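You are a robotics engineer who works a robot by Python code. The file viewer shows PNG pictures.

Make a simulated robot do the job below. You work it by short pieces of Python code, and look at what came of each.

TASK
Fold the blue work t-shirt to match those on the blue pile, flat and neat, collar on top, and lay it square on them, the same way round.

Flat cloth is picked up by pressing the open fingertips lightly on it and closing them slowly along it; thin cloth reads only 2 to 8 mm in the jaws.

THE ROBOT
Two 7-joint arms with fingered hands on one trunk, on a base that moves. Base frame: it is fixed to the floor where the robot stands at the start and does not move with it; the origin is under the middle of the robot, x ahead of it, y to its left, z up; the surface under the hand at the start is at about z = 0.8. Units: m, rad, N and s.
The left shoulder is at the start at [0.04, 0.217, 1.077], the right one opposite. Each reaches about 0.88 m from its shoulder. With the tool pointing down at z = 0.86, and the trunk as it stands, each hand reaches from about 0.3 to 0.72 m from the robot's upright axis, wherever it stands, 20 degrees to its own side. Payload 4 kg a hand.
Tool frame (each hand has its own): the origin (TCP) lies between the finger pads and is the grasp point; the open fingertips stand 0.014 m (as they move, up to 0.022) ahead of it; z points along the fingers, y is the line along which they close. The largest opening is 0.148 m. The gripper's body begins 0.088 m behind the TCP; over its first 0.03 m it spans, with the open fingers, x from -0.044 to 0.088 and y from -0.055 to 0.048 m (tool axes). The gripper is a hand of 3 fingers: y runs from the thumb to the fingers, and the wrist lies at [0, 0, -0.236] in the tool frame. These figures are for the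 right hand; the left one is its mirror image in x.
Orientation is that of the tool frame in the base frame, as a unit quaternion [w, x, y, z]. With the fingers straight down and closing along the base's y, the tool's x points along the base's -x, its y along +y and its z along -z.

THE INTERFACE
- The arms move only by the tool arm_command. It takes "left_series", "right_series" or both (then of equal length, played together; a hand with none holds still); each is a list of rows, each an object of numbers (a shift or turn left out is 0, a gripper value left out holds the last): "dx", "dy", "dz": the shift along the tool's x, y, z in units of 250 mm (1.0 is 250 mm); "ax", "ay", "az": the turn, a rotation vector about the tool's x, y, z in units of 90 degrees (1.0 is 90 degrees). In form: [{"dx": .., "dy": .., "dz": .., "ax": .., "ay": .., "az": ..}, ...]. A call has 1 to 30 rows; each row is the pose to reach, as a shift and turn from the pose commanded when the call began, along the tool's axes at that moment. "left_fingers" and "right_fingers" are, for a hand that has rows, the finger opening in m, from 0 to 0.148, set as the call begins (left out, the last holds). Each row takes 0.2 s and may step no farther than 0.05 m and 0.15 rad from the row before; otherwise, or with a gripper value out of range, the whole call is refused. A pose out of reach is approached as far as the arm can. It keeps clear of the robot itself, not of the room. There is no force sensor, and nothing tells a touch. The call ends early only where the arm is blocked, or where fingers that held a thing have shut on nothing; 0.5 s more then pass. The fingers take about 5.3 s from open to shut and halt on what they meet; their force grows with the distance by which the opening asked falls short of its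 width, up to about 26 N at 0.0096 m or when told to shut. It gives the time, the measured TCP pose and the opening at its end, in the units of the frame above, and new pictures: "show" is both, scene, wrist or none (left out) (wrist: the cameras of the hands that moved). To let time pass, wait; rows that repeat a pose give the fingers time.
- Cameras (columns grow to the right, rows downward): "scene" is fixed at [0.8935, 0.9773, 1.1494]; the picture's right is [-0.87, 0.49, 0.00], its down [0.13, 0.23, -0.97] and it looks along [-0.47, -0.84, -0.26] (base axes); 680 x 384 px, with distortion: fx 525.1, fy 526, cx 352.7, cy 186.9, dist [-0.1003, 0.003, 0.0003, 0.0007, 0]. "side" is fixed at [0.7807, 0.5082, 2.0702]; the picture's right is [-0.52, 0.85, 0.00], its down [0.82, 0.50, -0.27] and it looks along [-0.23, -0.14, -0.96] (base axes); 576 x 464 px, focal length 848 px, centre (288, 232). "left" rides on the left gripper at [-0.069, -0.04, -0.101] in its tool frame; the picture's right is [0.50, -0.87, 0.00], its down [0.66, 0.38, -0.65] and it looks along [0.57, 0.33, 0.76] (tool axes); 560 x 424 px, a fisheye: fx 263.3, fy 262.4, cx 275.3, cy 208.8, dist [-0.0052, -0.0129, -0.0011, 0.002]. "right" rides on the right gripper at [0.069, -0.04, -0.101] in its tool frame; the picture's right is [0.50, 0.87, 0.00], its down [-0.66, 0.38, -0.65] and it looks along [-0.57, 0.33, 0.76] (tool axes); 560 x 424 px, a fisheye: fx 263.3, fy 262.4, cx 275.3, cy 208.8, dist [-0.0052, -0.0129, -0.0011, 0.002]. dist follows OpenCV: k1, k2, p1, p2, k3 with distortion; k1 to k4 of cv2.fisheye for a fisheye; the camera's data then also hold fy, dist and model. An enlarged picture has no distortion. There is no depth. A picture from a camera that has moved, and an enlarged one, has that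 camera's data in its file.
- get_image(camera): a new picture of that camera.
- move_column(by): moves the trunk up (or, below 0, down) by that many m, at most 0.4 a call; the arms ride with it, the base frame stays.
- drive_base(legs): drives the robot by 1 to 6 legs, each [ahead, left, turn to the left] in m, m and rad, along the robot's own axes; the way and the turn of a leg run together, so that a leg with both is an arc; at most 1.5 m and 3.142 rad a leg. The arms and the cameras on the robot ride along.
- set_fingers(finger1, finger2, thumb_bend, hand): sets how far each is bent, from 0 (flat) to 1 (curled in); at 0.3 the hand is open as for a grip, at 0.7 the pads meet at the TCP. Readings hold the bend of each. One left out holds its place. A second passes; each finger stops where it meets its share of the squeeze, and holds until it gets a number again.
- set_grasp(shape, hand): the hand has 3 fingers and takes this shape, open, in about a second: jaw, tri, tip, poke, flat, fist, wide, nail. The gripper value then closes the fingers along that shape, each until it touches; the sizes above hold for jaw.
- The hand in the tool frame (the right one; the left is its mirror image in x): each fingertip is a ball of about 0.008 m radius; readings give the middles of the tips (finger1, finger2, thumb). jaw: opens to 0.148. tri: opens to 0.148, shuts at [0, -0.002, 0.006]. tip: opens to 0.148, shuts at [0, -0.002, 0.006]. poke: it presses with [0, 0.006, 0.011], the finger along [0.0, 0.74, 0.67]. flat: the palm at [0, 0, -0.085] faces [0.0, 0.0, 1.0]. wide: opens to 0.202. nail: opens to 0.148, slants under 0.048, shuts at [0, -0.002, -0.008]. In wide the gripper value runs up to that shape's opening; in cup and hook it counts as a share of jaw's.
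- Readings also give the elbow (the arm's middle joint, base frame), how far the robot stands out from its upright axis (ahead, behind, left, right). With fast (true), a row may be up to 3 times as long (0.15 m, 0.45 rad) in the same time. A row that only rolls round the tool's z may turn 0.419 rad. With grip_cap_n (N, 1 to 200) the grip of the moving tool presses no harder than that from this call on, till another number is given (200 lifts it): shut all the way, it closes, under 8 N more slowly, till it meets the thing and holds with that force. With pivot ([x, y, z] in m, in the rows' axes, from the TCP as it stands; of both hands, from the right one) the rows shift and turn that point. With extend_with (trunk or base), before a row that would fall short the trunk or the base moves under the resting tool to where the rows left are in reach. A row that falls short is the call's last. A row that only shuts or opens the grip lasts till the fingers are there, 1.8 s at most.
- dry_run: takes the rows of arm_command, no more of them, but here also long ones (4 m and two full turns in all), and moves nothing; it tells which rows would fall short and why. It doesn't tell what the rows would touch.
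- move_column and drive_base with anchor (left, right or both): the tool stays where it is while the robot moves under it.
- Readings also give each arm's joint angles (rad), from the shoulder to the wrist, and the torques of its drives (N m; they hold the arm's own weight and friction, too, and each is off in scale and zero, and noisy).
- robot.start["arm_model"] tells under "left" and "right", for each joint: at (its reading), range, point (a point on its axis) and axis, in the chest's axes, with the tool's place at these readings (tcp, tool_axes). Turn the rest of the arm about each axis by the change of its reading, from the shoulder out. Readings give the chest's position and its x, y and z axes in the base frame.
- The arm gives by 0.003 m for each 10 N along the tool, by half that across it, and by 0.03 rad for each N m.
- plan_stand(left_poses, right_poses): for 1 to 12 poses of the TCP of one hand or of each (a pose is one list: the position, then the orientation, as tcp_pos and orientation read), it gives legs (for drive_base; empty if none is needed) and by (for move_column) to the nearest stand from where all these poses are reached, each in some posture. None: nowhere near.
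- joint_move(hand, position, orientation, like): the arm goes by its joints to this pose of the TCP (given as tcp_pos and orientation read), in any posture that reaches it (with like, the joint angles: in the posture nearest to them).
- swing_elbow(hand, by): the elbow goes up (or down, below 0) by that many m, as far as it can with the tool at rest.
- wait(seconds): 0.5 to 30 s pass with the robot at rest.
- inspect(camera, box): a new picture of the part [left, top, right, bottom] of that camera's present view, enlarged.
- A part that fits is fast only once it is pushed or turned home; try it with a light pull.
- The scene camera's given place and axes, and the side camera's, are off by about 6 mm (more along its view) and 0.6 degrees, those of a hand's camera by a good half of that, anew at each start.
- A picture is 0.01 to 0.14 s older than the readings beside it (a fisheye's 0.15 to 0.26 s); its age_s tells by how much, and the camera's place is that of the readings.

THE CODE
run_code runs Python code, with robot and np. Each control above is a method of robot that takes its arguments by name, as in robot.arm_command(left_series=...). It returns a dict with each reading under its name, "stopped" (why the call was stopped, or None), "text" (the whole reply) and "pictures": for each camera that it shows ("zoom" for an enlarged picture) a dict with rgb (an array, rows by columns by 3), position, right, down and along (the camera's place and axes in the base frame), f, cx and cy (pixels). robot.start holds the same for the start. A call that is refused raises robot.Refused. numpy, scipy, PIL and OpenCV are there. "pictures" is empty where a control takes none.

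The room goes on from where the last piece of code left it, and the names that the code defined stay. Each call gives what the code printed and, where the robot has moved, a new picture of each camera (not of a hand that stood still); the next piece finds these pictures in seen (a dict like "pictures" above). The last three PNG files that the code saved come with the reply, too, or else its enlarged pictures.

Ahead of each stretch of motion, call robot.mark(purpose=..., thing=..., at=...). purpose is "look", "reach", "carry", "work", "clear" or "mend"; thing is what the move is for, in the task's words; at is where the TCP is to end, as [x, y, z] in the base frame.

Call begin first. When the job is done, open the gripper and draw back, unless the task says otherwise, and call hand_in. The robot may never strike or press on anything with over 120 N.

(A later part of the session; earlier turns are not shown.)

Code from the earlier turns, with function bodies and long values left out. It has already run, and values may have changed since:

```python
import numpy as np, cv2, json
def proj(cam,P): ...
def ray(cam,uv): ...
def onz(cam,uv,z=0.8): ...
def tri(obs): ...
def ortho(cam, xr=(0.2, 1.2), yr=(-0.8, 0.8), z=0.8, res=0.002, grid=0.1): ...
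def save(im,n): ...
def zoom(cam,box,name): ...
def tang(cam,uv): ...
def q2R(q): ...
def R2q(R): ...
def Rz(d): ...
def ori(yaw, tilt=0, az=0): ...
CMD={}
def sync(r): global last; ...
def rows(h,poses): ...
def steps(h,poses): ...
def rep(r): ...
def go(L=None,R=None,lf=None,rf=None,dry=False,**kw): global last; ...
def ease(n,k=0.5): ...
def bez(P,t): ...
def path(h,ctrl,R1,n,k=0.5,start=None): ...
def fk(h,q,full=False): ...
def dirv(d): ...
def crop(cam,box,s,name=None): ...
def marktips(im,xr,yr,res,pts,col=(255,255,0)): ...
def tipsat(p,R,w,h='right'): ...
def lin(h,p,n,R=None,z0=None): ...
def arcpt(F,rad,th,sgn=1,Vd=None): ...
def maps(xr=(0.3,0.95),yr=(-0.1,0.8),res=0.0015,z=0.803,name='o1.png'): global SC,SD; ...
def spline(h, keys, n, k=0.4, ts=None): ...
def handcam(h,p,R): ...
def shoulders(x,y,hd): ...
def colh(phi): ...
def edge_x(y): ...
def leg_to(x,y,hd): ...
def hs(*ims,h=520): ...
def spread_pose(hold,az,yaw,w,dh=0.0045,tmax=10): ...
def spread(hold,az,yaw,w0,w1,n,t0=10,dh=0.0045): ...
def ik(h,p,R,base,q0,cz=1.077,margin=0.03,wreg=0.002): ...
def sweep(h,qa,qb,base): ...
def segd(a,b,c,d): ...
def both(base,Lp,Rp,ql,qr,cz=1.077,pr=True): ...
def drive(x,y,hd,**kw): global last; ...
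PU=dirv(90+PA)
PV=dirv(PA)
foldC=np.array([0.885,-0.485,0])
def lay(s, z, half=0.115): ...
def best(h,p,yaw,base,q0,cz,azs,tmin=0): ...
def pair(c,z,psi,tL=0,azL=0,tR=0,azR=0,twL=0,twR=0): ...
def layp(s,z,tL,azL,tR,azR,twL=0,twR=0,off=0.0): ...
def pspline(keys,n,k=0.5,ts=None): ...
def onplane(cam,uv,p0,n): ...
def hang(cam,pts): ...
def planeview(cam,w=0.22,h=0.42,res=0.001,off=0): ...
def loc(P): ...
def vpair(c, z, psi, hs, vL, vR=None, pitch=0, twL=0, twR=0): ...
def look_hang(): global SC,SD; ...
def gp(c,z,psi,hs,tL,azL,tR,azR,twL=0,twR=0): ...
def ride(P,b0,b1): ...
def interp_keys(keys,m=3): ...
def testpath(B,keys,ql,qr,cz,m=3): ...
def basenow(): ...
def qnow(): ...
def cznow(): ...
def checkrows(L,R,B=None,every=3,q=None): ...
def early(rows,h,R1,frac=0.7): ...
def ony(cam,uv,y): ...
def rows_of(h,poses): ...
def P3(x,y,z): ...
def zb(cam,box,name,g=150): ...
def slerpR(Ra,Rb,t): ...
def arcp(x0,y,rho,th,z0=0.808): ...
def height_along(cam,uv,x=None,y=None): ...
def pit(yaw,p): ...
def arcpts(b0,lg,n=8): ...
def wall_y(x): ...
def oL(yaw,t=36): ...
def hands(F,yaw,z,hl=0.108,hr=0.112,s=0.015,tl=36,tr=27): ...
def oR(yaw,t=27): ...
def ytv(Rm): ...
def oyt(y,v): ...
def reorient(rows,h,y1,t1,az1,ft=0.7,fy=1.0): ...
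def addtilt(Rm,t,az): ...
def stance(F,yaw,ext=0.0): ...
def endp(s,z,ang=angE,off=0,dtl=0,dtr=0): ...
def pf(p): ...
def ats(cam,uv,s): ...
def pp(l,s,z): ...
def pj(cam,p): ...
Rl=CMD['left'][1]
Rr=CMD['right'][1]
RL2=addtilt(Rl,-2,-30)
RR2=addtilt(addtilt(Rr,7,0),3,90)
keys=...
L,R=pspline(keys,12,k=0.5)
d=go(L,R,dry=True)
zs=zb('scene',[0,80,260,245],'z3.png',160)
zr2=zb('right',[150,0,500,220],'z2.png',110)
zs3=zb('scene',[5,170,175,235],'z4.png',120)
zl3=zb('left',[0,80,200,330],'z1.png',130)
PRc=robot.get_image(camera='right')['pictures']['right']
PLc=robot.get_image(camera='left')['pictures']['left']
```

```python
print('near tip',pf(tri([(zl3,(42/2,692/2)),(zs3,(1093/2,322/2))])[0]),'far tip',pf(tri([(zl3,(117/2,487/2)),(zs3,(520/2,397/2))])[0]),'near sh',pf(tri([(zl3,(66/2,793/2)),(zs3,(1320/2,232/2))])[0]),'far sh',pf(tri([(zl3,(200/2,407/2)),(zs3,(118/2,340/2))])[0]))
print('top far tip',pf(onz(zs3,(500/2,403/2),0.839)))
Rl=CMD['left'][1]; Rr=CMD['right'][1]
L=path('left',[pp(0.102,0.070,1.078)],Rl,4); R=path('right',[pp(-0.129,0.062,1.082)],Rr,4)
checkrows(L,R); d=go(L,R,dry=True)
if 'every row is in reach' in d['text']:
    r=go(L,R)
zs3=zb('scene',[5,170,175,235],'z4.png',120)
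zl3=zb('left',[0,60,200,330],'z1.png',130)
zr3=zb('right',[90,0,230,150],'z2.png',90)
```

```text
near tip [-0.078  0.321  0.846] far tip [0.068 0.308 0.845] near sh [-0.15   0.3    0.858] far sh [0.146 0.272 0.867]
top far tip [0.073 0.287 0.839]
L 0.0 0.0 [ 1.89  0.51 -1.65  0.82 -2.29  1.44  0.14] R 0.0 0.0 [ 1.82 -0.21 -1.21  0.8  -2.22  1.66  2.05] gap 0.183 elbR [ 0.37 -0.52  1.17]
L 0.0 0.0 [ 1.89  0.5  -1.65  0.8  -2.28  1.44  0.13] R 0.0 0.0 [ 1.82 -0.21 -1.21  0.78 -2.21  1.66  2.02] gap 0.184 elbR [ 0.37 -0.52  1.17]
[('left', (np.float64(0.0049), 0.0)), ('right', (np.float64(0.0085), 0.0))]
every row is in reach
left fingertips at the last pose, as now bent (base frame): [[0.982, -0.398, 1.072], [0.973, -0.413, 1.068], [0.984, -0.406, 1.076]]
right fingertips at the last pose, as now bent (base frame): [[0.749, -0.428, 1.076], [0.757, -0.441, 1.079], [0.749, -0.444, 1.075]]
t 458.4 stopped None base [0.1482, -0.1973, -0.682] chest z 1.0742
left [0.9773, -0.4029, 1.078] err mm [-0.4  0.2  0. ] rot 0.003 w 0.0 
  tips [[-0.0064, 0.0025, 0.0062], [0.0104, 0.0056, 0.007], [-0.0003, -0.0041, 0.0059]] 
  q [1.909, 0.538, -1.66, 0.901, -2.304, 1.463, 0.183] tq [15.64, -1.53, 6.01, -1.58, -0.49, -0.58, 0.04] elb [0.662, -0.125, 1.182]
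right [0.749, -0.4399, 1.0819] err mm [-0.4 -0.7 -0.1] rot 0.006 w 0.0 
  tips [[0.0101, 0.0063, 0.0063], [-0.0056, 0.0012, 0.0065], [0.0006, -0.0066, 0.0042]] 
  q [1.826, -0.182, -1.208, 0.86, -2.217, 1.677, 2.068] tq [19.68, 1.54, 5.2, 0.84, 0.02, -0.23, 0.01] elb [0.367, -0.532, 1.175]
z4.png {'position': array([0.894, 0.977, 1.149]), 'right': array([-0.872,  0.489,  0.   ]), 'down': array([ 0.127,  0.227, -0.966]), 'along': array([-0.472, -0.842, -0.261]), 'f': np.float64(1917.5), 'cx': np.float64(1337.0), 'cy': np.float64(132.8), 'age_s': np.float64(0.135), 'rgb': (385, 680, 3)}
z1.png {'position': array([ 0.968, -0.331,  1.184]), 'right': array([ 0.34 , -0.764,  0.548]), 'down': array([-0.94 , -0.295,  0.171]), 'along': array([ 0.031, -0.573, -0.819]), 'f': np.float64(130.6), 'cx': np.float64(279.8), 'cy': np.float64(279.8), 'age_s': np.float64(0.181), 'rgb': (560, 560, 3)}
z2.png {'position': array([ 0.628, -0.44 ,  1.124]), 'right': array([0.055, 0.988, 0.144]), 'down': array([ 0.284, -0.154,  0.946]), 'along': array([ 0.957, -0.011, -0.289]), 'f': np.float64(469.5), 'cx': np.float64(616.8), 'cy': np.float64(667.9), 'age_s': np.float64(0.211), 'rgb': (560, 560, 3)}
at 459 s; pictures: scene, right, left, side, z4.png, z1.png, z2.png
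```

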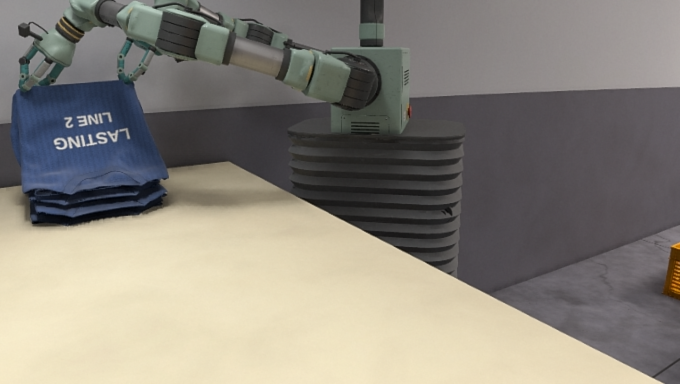

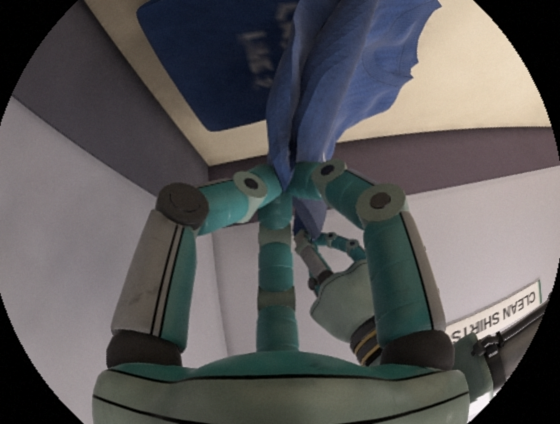

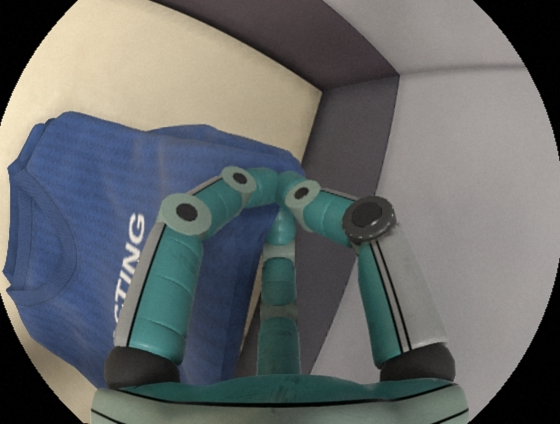

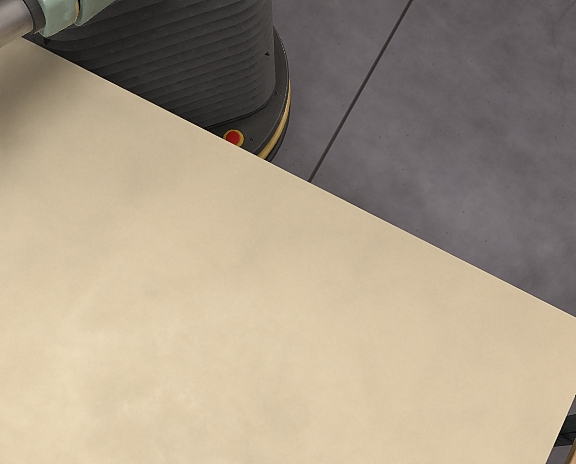

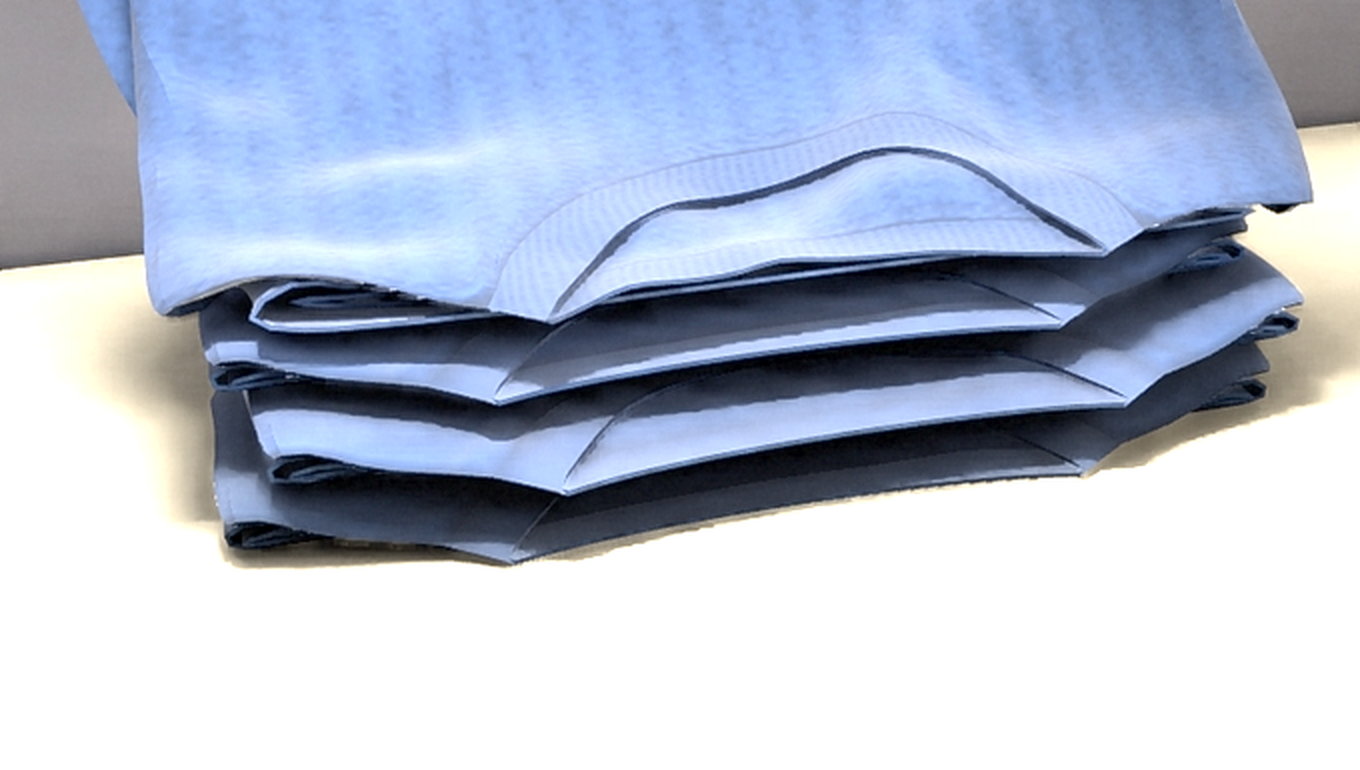

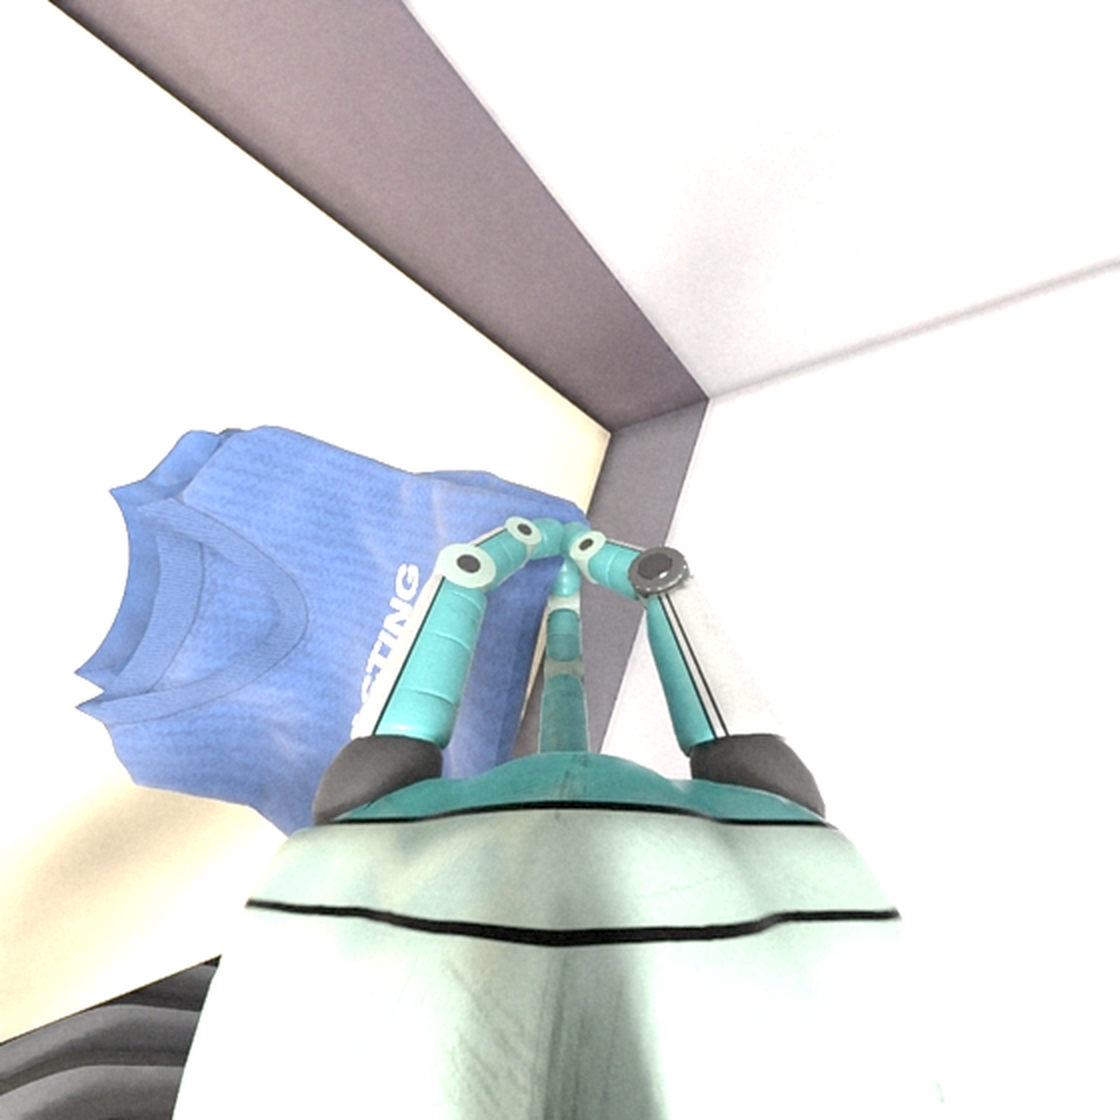

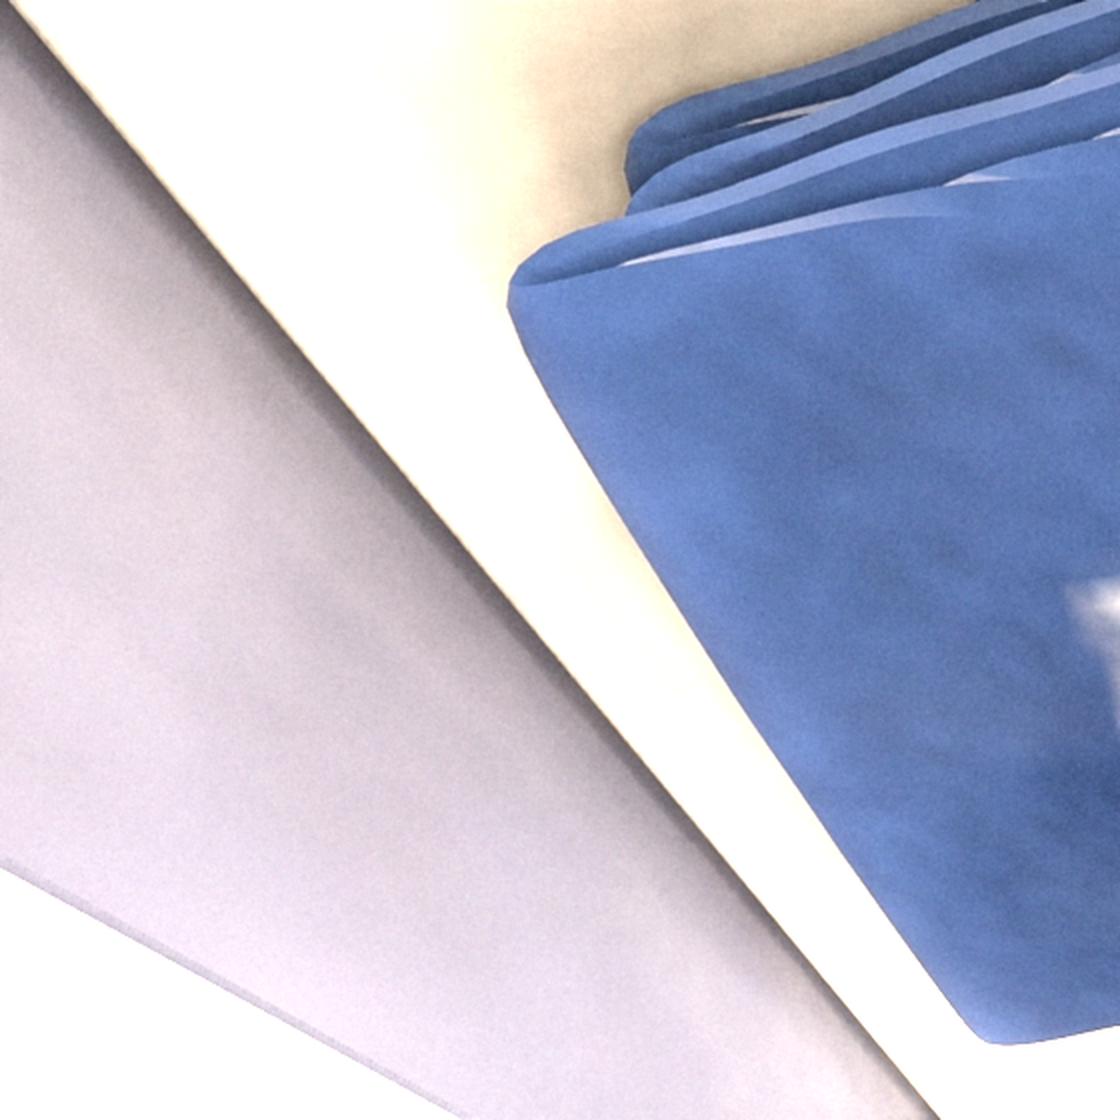

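```python
T=lambda a,b: pf(tri([(zl3,(a[0]/2,a[1]/2)),(zs3,(b[0]/2,b[1]/2))])[0])
print('near tip',T((76,707),(1103,253)),'far tip',T((171,497),(553,321)),'near sh',T((133,783),(1311,200)),'far sh',T((243,431),(158,312)))
print('mid tips',T((110,490),(568,493)),T((75,672),(1125,406)))
print('top tips',pf(onz(zs3,(499/2,403/2),0.839)),pf(onz(zs3,(1060/2,326/2),0.839)),'sh',pf(onz(zs3,(205/2,350/2),0.848)))
print('top near fold',pf(onz(zr3,(507/2,305/2),0.847)),'far fold',pf(onz(zr3,(985/2,1040/2),0.85)),'lower',pf(onz(zr3,(623/2,165/2),0.809)),pf(onz(zr3,(630/2,205/2),0.826)))
# wall: room corner at the paint line, and table corner
PRc=robot.get_image(camera='right')['pictures']['right']; PLc=robot.get_image(camera='left')['pictures']['left']; SC=robot.get_image(camera='scene')['pictures']['scene']
print('room corner',tri([(PLc,(399,75)),(PRc,(211,191))]))
print('table end',[onz(zr3,(u/2,v/2),0.801).round(3) for u,v in ((12,0),(480,565),(940,1118))])
for z in (0.95,1.0,1.05): print(z,'paint R',[onz(zr3,(u/2,v/2),z).round(3)[:2] for u,v in ((0,858),(470,1118))],'L',[onz(PLc,u,z).round(3)[:2] for u in ((399,75),(384,170),(352,305))],'S',[onz(SC,u,z).round(3)[:2] for u in ((5,124),(250,111),(440,101))])
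```

```text
near tip [-0.089  0.293  0.859] far tip [0.062 0.273 0.856] near sh [-0.159  0.263  0.859] far sh [0.137 0.241 0.866]
mid tips [0.062 0.315 0.819] [-0.085  0.316  0.818]
top tips [0.073 0.287 0.839] [-0.071  0.298  0.839] sh [0.135 0.216 0.848]
top near fold [-0.148 -0.054  0.847] far fold [ 0.11  -0.067  0.85 ] lower [-0.147 -0.03   0.809] [-0.148 -0.027  0.826]
room corner (array([ 1.25980427, -0.62491067,  0.90668661]), [array([-27. ,   2.2]), array([-4.7, 18.6])])
table end [array([ 0.713, -0.631,  0.801]), array([ 0.814, -0.625,  0.801]), array([ 1.138, -0.606,  0.801])]
0.95 paint R [array([ 0.763, -0.663]), array([ 0.864, -0.657])] L [array([ 1.274, -0.646]), array([ 1.096, -0.666]), array([ 0.873, -0.708])] S [array([ 1.067, -0.764]), array([ 0.366, -0.632]), array([-0.354, -0.582])]
1.0 paint R [array([ 0.724, -0.599]), array([ 0.796, -0.595])] L [array([ 1.209, -0.578]), array([ 1.068, -0.594]), array([ 0.893, -0.627])] S [array([ 1.024, -0.327]), array([ 0.498, -0.228]), array([-0.041, -0.191])]
1.05 paint R [array([ 0.685, -0.535]), array([ 0.729, -0.532])] L [array([ 1.143, -0.511]), array([ 1.041, -0.523]), array([ 0.913, -0.547])] S [array([0.98 , 0.109]), array([0.63 , 0.175]), array([0.272, 0.2  ])]
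at 459 s; pictures: none, as the robot has not moved
```

```python
robot.mark(purpose='carry',thing='folded blue t-shirt onto the blue pile',at=[0.987,-0.527,0.893])
Rl=CMD['left'][1]; Rr=CMD['right'][1]; print(ytv(Rl),ytv(Rr))
RL3=oyt(62,51*np.array([np.cos(np.radians(-30)),np.sin(np.radians(-30))])); RR3=oyt(-36,np.array([29,-1.5]))
keys=[((pp(0.113,0.052,1.058),slerpR(Rl,RL3,0.12)),(pp(-0.118,0.050,1.06),slerpR(Rr,RR3,0.15))),
      ((pp(0.111,0.019,1.025),slerpR(Rl,RL3,0.35)),(pp(-0.120,0.025,1.025),slerpR(Rr,RR3,0.35))),
      ((pp(0.105,-0.016,0.975),slerpR(Rl,RL3,0.65)),(pp(-0.126,-0.009,0.975),slerpR(Rr,RR3,0.65))),
      ((pp(0.100,-0.040,0.928),slerpR(Rl,RL3,0.88)),(pp(-0.131,-0.032,0.926),slerpR(Rr,RR3,0.88))),
      ((pp(0.098,-0.052,0.896),RL3),(pp(-0.133,-0.044,0.892),RR3))]
L,R=pspline(keys,15,k=0.4,ts=[0,0.14,0.36,0.62,0.85,1])
checkrows(L,R); d=go(L,R,dry=True)
```

```text
(np.float64(62.6882180336043), array([ 40.28670646, -14.86177212])) (np.float64(-35.39967578628839), array([32.91190492,  5.63910006]))
L 0.0 0.0 [ 1.83  0.44 -1.61  0.69 -2.27  1.34  0.12] R 0.0 0.0 [ 1.79 -0.24 -1.22  0.69 -2.22  1.62  1.98] gap 0.179 elbR [ 0.38 -0.51  1.16]
L 0.0 0.0 [ 1.75  0.38 -1.58  0.63 -2.27  1.23  0.19] R 0.0 0.0 [ 1.73 -0.21 -1.25  0.72 -2.24  1.59  1.97] gap 0.176 elbR [ 0.38 -0.53  1.14]
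L 0.0 0.0 [ 1.66  0.34 -1.55  0.6  -2.3   1.09  0.29] R 0.0 0.0 [ 1.66 -0.16 -1.28  0.75 -2.27  1.55  1.97] gap 0.176 elbR [ 0.37 -0.54  1.11]
L 0.0 0.0 [ 1.57  0.29 -1.52  0.54 -2.31  0.96  0.36] R 0.0 0.0 [ 1.58 -0.13 -1.31  0.77 -2.3   1.49  1.97] gap 0.175 elbR [ 0.37 -0.56  1.09]
L 0.0 0.0 [ 1.51  0.24 -1.49  0.44 -2.3   0.85  0.37] R 0.0 0.0 [ 1.52 -0.12 -1.32  0.76 -2.32  1.44  1.97] gap 0.175 elbR [ 0.37 -0.56  1.07]
[('left', (np.float64(0.0193), 0.018)), ('right', (np.float64(0.0192), 0.013))]
every row is in reach
left fingertips at the last pose, as now bent (base frame): [[0.994, -0.521, 0.89], [0.984, -0.536, 0.887], [0.995, -0.528, 0.895]]
right fingertips at the last pose, as now bent (base frame): [[0.758, -0.534, 0.885], [0.766, -0.548, 0.888], [0.757, -0.55, 0.886]]
at 459 s; pictures: scene, side
```

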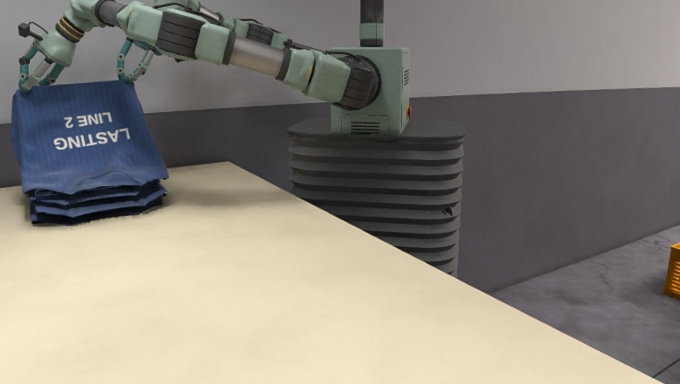

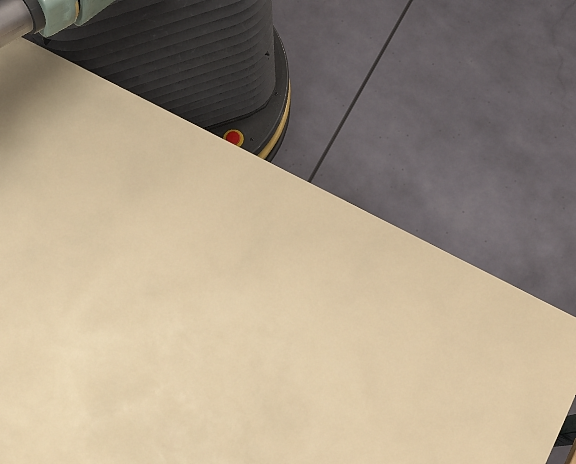

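```python
RR3=oyt(-36,np.array([26.5,-1.5]))
fr=(0.15,0.35,0.65,0.88,1.0)
keys=[(k[0],(k[1][0],slerpR(Rr,RR3,f))) for k,f in zip(keys,fr)]
L,R=pspline(keys,15,k=0.4,ts=[0,0.14,0.36,0.62,0.85,1])
checkrows(L,R,every=5); d=go(L,R,dry=True)
if 'every row is in reach' in d['text']:
    r=go(L,R)
zs=zb('scene',[0,125,200,240],'z3.png',150)
zr2=zb('right',[170,40,430,270],'z2.png',110)
zl=zb('left',[150,80,390,320],'z1.png',130)
```

```text
L 0.0 0.0 [ 1.78  0.4  -1.59  0.65 -2.27  1.27  0.16] R 0.0 0.0 [ 1.76 -0.23 -1.24  0.68 -2.22  1.61  1.95] gap 0.176 elbR [ 0.38 -0.52  1.15]
L 0.0 0.0 [ 1.63  0.32 -1.54  0.58 -2.3   1.05  0.32] R 0.0 0.0 [ 1.65 -0.18 -1.3   0.68 -2.26  1.55  1.91] gap 0.173 elbR [ 0.38 -0.54  1.11]
L 0.0 0.0 [ 1.51  0.24 -1.49  0.44 -2.3   0.85  0.37] R 0.0 0.0 [ 1.55 -0.17 -1.33  0.64 -2.29  1.47  1.9 ] gap 0.171 elbR [ 0.38 -0.54  1.07]
[('left', (np.float64(0.0193), 0.018)), ('right', (np.float64(0.0192), 0.015))]
every row is in reach
left fingertips at the last pose, as now bent (base frame): [[0.994, -0.521, 0.89], [0.984, -0.536, 0.887], [0.995, -0.528, 0.895]]
right fingertips at the last pose, as now bent (base frame): [[0.758, -0.534, 0.885], [0.766, -0.548, 0.888], [0.757, -0.55, 0.886]]
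t 462.8 stopped None base [0.1482, -0.1973, -0.682] chest z 1.0746
left [0.9886, -0.5253, 0.8955] err mm [-0.  -0.6 -0.5] rot 0.004 w 0.0 
  tips [[-0.0064, 0.0025, 0.0062], [0.0104, 0.0056, 0.007], [-0.0003, -0.0041, 0.0059]] 
  q [1.52, 0.307, -1.531, 0.609, -2.377, 0.908, 0.489] tq [17.26, 0.66, 4.24, 0.66, -0.36, -0.39, 0.07] elb [0.647, -0.216, 1.058]
right [0.7582, -0.5445, 0.8919] err mm [-0.2  0.4 -0.1] rot 0.004 w 0.0 
  tips [[0.0101, 0.0063, 0.0063], [-0.0056, 0.0012, 0.0065], [0.0006, -0.0066, 0.0042]] 
  q [1.532, -0.127, -1.306, 0.764, -2.349, 1.51, 1.951] tq [19.62, -1.24, 4.16, 2.37, -0.03, -0.01, 0.08] elb [0.37, -0.5579, 1.07]
z3.png {'position': array([0.894, 0.977, 1.149]), 'right': array([-0.872,  0.489,  0.   ]), 'down': array([ 0.127,  0.227, -0.966]), 'along': array([-0.472, -0.842, -0.261]), 'f': np.float64(1636.3), 'cx': np.float64(1160.2), 'cy': np.float64(207.2), 'age_s': np.float64(0.136), 'rgb': (385, 680, 3)}
z2.png {'position': array([ 0.643, -0.535,  0.946]), 'right': array([0.098, 0.995, 0.019]), 'down': array([ 0.38 , -0.055,  0.924]), 'along': array([ 0.92 , -0.084, -0.383]), 'f': np.float64(423.2), 'cx': np.float64(213.5), 'cy': np.float64(411.9), 'age_s': np.float64(0.211), 'rgb': (560, 560, 3)}
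z1.png {'position': array([ 0.977, -0.437,  0.988]), 'right': array([ 0.252, -0.683,  0.686]), 'down': array([-0.966, -0.214,  0.142]), 'along': array([ 0.049, -0.698, -0.714]), 'f': np.float64(515.7), 'cx': np.float64(294.6), 'cy': np.float64(304.1), 'age_s': np.float64(0.181), 'rgb': (560, 560, 3)}
at 463 s; pictures: scene, right, left, side, z3.png, z2.png, z1.png
```

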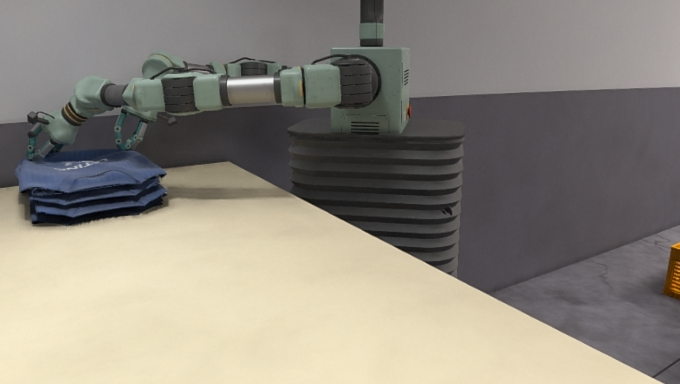

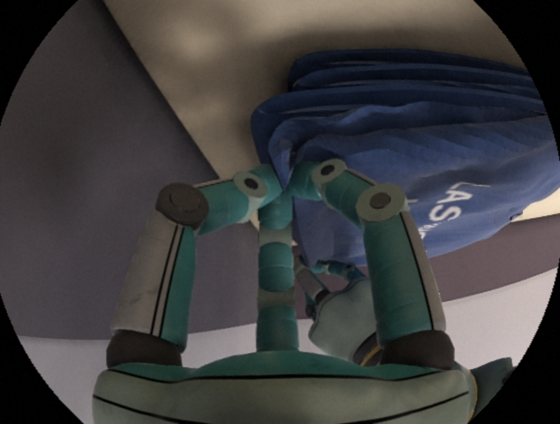

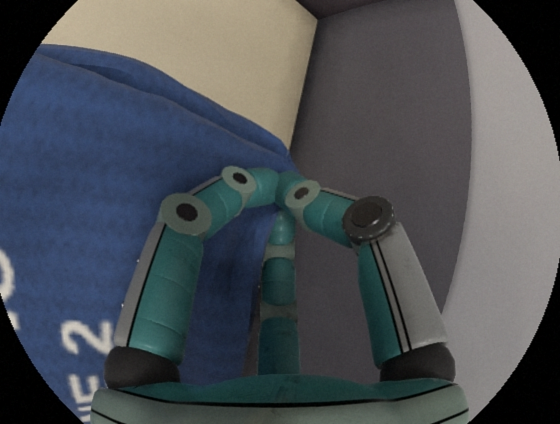

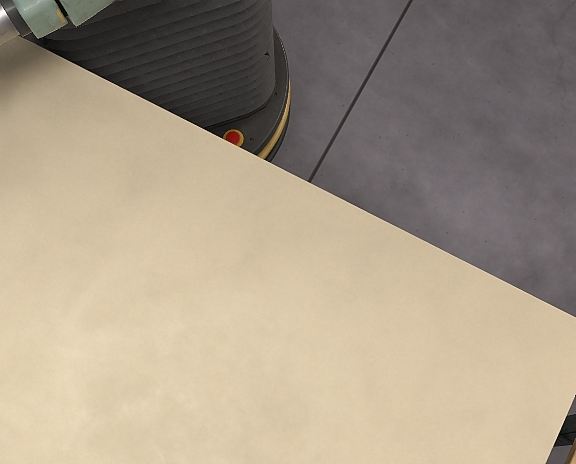

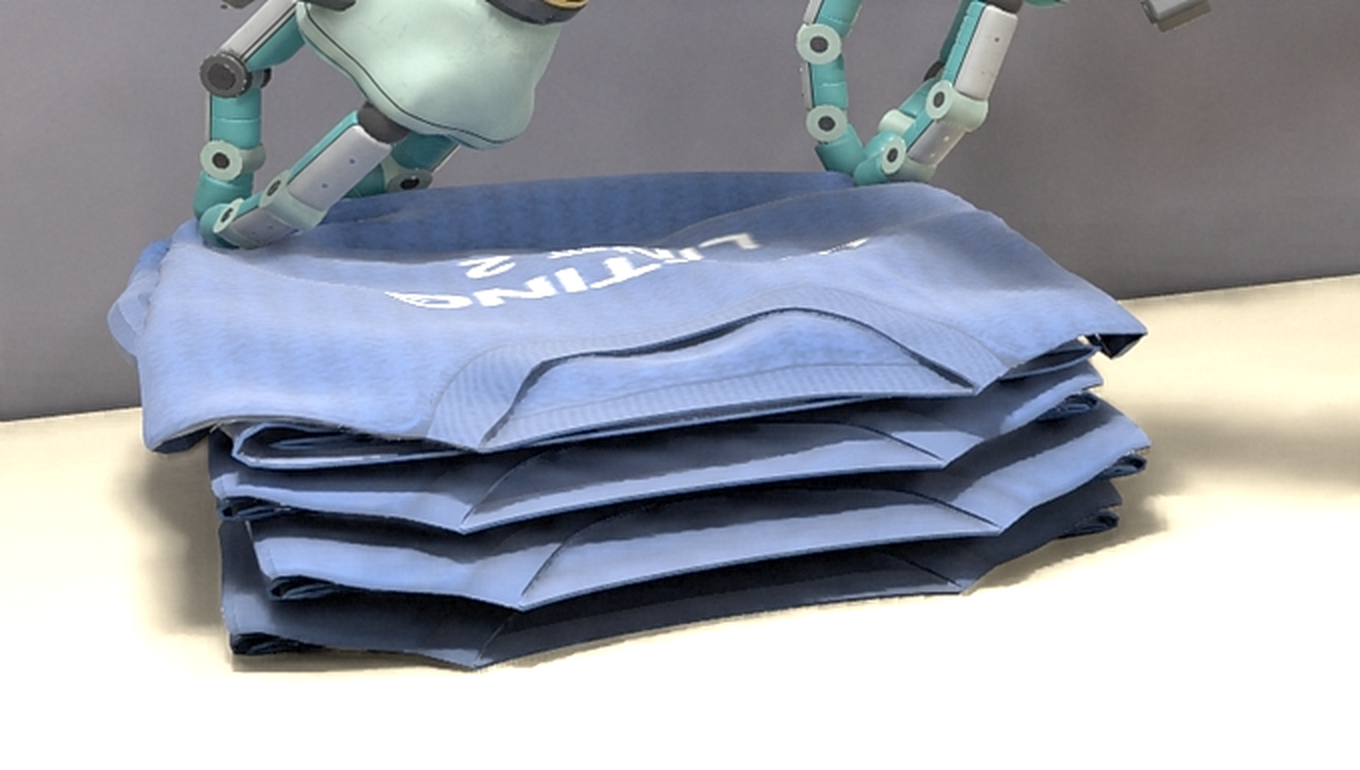

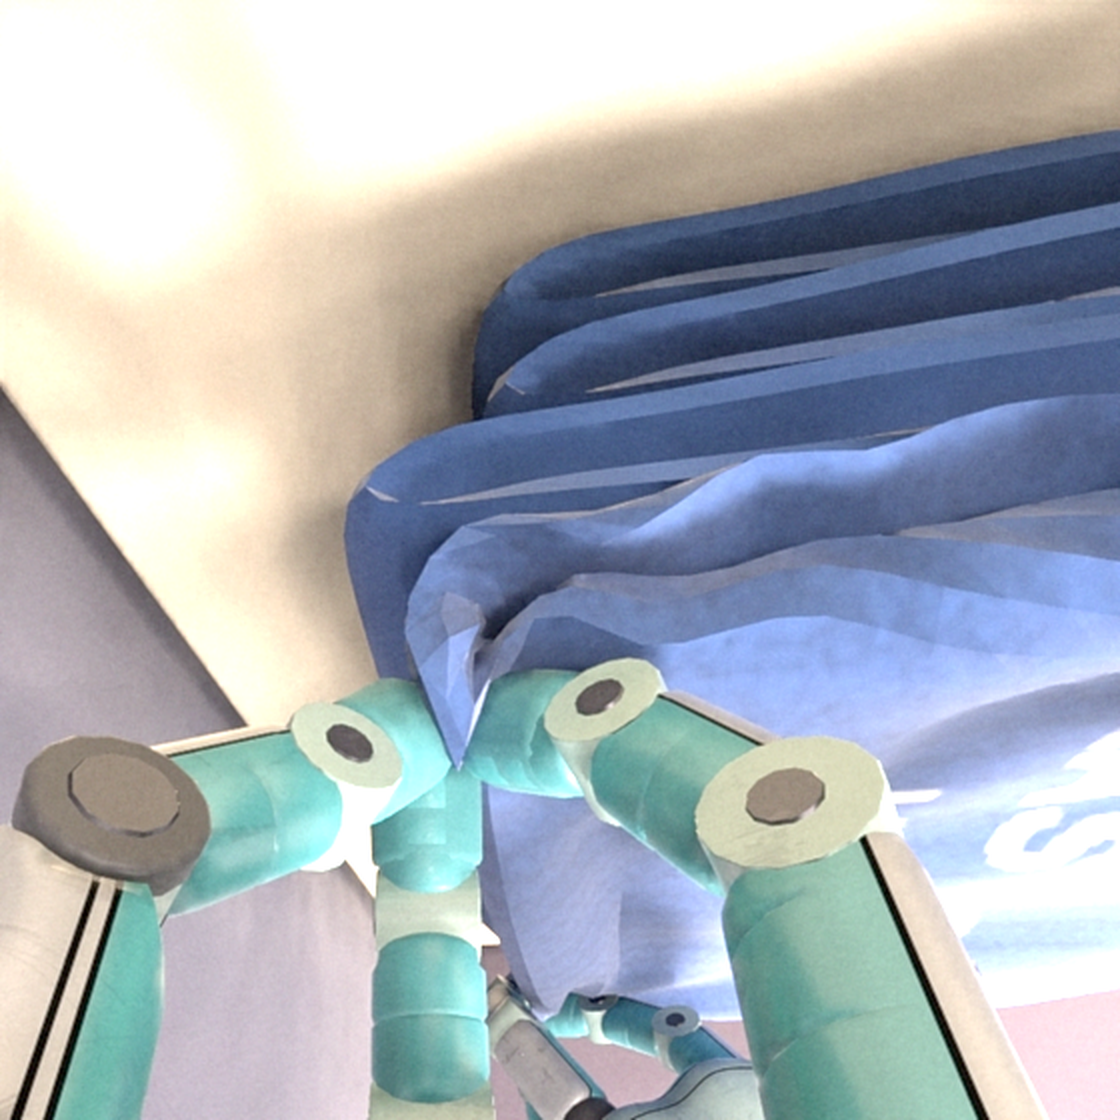

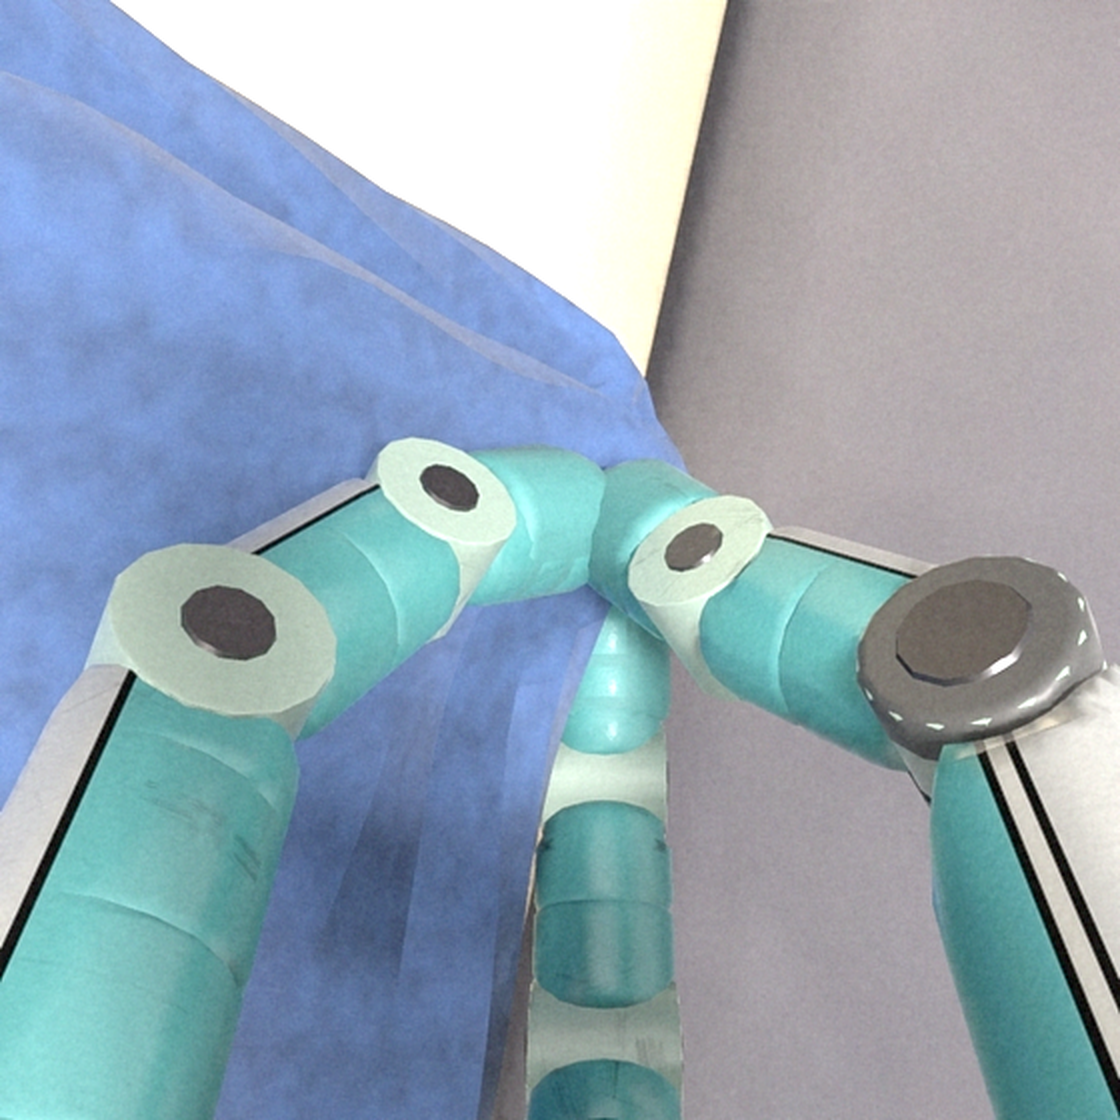

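```python
Rl=CMD['left'][1]; Rr=CMD['right'][1]
a=(pp(0.098,-0.055,0.894),Rl); b=(pp(-0.134,-0.053,0.887),Rr)
L=path('left',[a[0]],Rl,2); R=path('right',[b[0]],Rr,2)
r=go(L,R)
RL4=oyt(62,np.array([38,-20])); RR4=oyt(-36,np.array([27,0]))
L=[a]*2+spline('left',[(pp(0.097,-0.058,0.905),Rl),(pp(0.09,-0.05,0.94),slerpR(Rl,RL4,0.3)),(pp(0.06,0.0,1.0),RL4)],9,ts=[0,0.3,0.6,1])
R=[b]*2+spline('right',[(pp(-0.134,-0.061,0.897),Rr),(pp(-0.134,-0.056,0.935),Rr),(pp(-0.135,0.0,1.0),RR4)],9,ts=[0,0.3,0.6,1])
checkrows(L,R); d=go(L,R,dry=True)
if 'every row is in reach' in d['text']:
    robot.mark(purpose='clear',thing='folded blue t-shirt',at=[float(v) for v in L[-1][0]])
    r=go(L,R,lf=0.026,rf=0.026)
zs=zb('scene',[0,125,200,240],'z3.png',150)
```

```text
t 463.8 stopped None base [0.1482, -0.1973, -0.682] chest z 1.0746
left [0.9892, -0.528, 0.8936] err mm [ 0.2 -0.4 -0.4] rot 0.004 w 0.0 
  tips [[-0.0064, 0.0025, 0.0062], [0.0104, 0.0056, 0.007], [-0.0003, -0.0041, 0.0059]] 
  q [1.517, 0.286, -1.525, 0.571, -2.365, 0.897, 0.471] tq [16.67, -0.05, 4.2, -0.05, -0.2, -0.65, -0.01] elb [0.644, -0.222, 1.057]
right [0.7584, -0.5525, 0.8872] err mm [-0.1  1.4  0.2] rot 0.006 w 0.0 
  tips [[0.0101, 0.0063, 0.0063], [-0.0056, 0.0012, 0.0065], [0.0006, -0.0066, 0.0042]] 
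  q [1.525, -0.124, -1.302, 0.742, -2.34, 1.496, 1.927] tq [19.55, 0.77, 3.77, 1.55, -0.19, -0.09, 0.0] elb [0.37, -0.559, 1.067]
L 0.0 0.0 [ 1.51  0.19 -1.46  0.34 -2.27  0.83  0.31] R 0.0 0.0 [ 1.53 -0.18 -1.29  0.59 -2.31  1.47  1.84] gap 0.177 elbR [ 0.38 -0.54  1.07]
L 0.0 0.0 [ 1.55  0.19 -1.47  0.35 -2.26  0.9   0.27] R 0.0 0.0 [ 1.58 -0.19 -1.28  0.55 -2.3   1.5   1.8 ] gap 0.178 elbR [ 0.38 -0.54  1.09]
L 0.0 0.0 [ 1.66  0.33 -1.55  0.67 -2.31  1.16  0.33] R 0.0 0.0 [ 1.67 -0.2  -1.28  0.6  -2.28  1.6   1.83] gap 0.17 elbR [ 0.38 -0.53  1.12]
L 0.0 0.0 [ 1.74  0.44 -1.6   0.89 -2.32  1.31  0.36] R 0.0 0.0 [ 1.72 -0.2  -1.27  0.68 -2.28  1.66  1.9 ] gap 0.158 elbR [ 0.38 -0.53  1.14]
[('left', (np.float64(0.0244), 0.03)), ('right', (np.float64(0.0253), 0.008))]
every row is in reach
left fingertips at the last pose, as now bent (base frame): [[0.949, -0.474, 0.993], [0.94, -0.488, 0.991], [0.951, -0.481, 0.998]]
right fingertips at the last pose, as now bent (base frame): [[0.75, -0.49, 0.993], [0.759, -0.504, 0.996], [0.75, -0.506, 0.994]]
t 468.3 stopped None base [0.1482, -0.1973, -0.682] chest z 1.0745
left [0.9445, -0.4778, 1.0] err mm [-0.1 -0.1  0. ] rot 0.004 w 0.0281 
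  tips [[-0.018, 0.0093, 0.0062], [0.0177, 0.0111, 0.005], [-0.0007, -0.023, 0.006]] 
  q [1.761, 0.473, -1.62, 0.97, -2.335, 1.33, 0.405] tq [15.48, -1.08, 6.35, -1.67, -0.2, -0.54, -0.03] elb [0.665, -0.156, 1.138]
right [0.7503, -0.5012, 0.9998] err mm [-0.7  0.3 -0.2] rot 0.005 w 0.0261 
  tips [[0.0182, 0.0113, 0.006], [-0.0191, 0.0106, 0.0055], [-0.001, -0.0214, 0.006]] 
  q [1.724, -0.164, -1.292, 0.789, -2.285, 1.679, 1.965] tq [19.58, 0.51, 4.69, 1.15, -0.05, -0.26, 0.07] elb [0.372, -0.542, 1.138]
z3.png {'position': array([0.894, 0.977, 1.149]), 'right': array([-0.872,  0.489,  0.   ]), 'down': array([ 0.127,  0.227, -0.966]), 'along': array([-0.472, -0.842, -0.261]), 'f': np.float64(1636.3), 'cx': np.float64(1160.2), 'cy': np.float64(207.2), 'age_s': np.float64(0.125), 'rgb': (385, 680, 3)}
at 468 s; pictures: scene, right, left, side, z3.png
```

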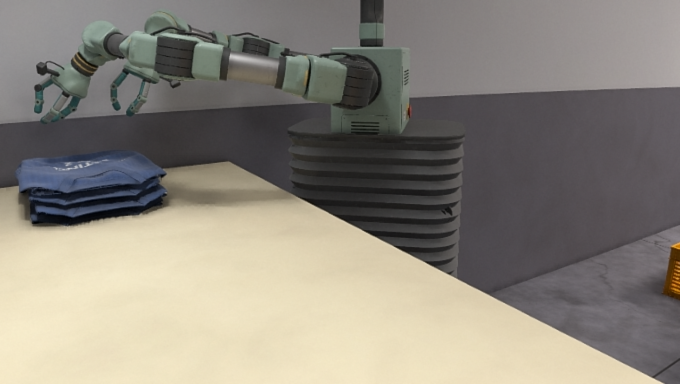

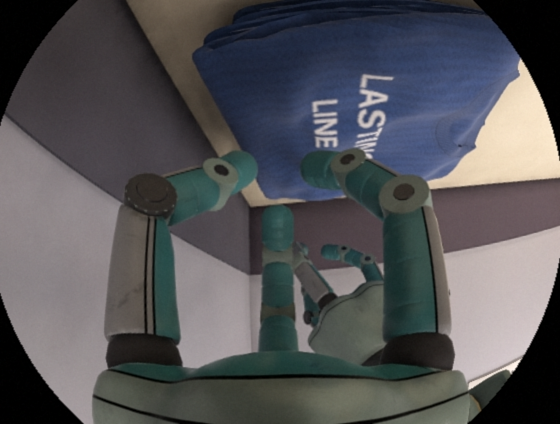

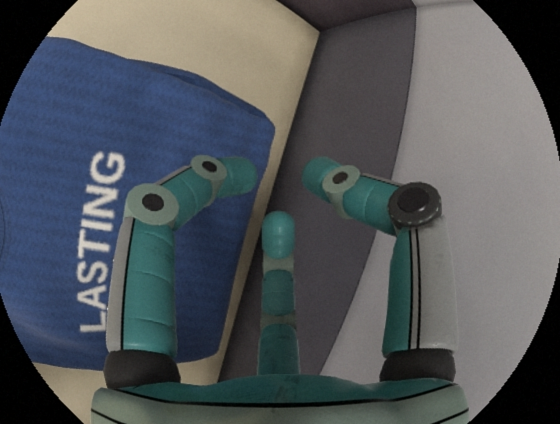

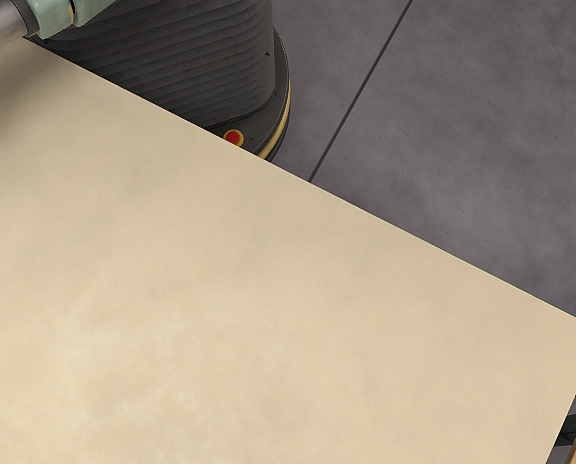

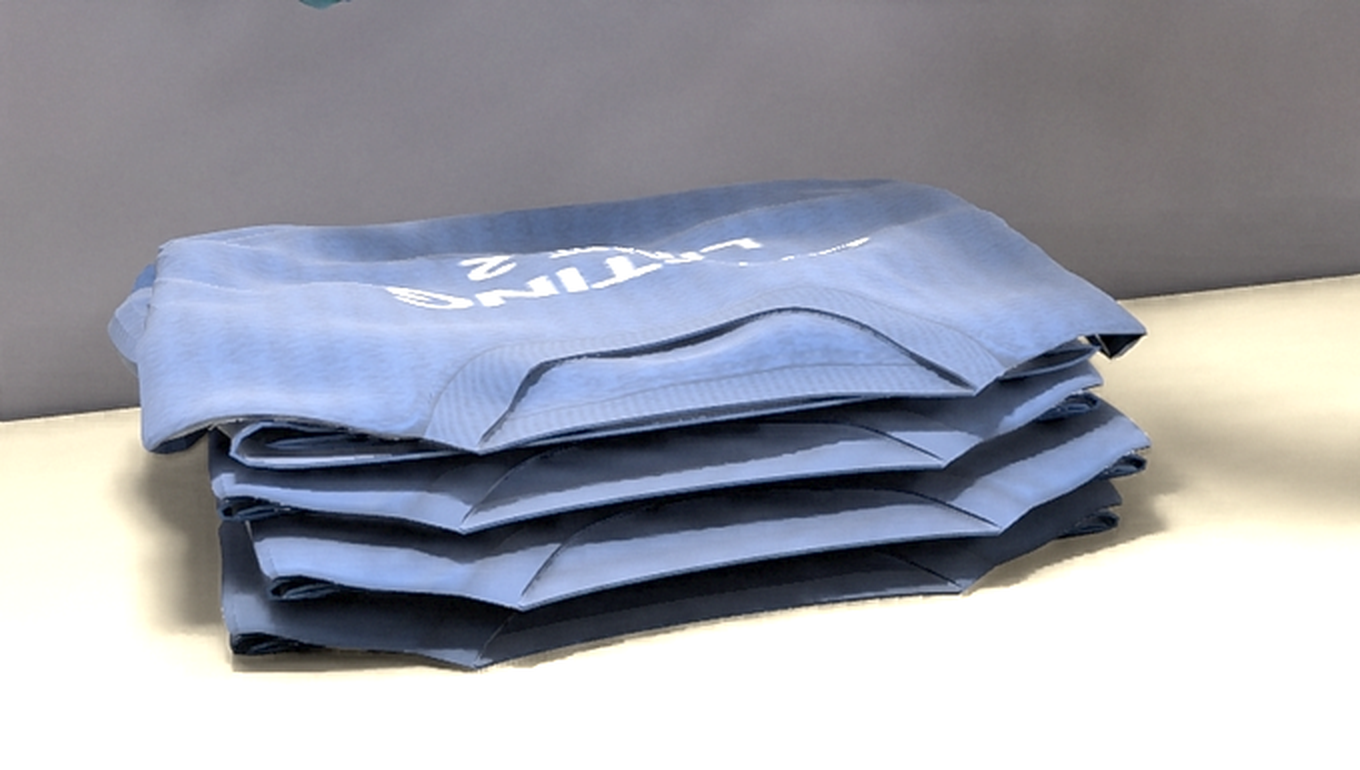

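```python
PRc=robot.get_image(camera='right')['pictures']['right']; PLc=robot.get_image(camera='left')['pictures']['left']
def pmap(cam,z,lr=(-0.2,0.2),sr=(-0.12,0.38),res=0.0007,g=130):
    ls=np.arange(lr[1],lr[0],-res); ss=np.arange(sr[1],sr[0],-res); Lg,Sg=np.meshgrid(ls,ss,indexing='ij')
    P=foldC[None,None]+Lg[...,None]*PV+Sg[...,None]*PU+np.array([0,0,z]); uv=np.array(proj(cam,P.reshape(-1,3))).reshape(len(ls),len(ss),-1)[...,:2].astype(np.float32)
    im=cv2.remap(cam['rgb'],uv[...,0],uv[...,1],cv2.INTER_CUBIC); im=(255*np.clip(im/g,0,1)**0.8).astype(np.uint8); im=np.ascontiguousarray(im)
    for l in np.arange(-0.15,0.151,0.05):
        y=int((lr[1]-l)/res); cv2.line(im,(0,y),(im.shape[1],y),(255,60,60),1); cv2.putText(im,'%.2f'%l,(2,y-2),0,0.4,(255,0,0))
    for s in np.arange(-0.1,0.36,0.05):
        x=int((sr[1]-s)/res); cv2.line(im,(x,0),(x,im.shape[0]),(255,60,60),1); cv2.putText(im,'%.2f'%s,(x+2,12),0,0.4,(255,0,0))
    return im
import cv2
save(np.hstack([pmap(PLc,0.875),pmap(PRc,0.875)]),'o1.png')
zr2=zb('right',[170,0,400,140],'z2.png',100)
zl=zb('left',[20,20,300,200],'z1.png',130)
```

```text
z2.png {'position': array([ 0.634, -0.493,  1.054]), 'right': array([0.098, 0.994, 0.042]), 'down': array([ 0.377, -0.076,  0.923]), 'along': array([ 0.921, -0.075, -0.382]), 'f': np.float64(441.8), 'cx': np.float64(250.8), 'cy': np.float64(598.7), 'age_s': np.float64(0.2), 'rgb': (560, 560, 3)}
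z1.png {'position': array([ 0.942, -0.398,  1.101]), 'right': array([ 0.323, -0.74 ,  0.59 ]), 'down': array([-0.946, -0.236,  0.222]), 'along': array([-0.024, -0.63 , -0.776]), 'f': np.float64(247.8), 'cx': np.float64(531.1), 'cy': np.float64(531.1), 'age_s': np.float64(0.203), 'rgb': (560, 560, 3)}
at 468 s; pictures: o1.png, z2.png, z1.png
```

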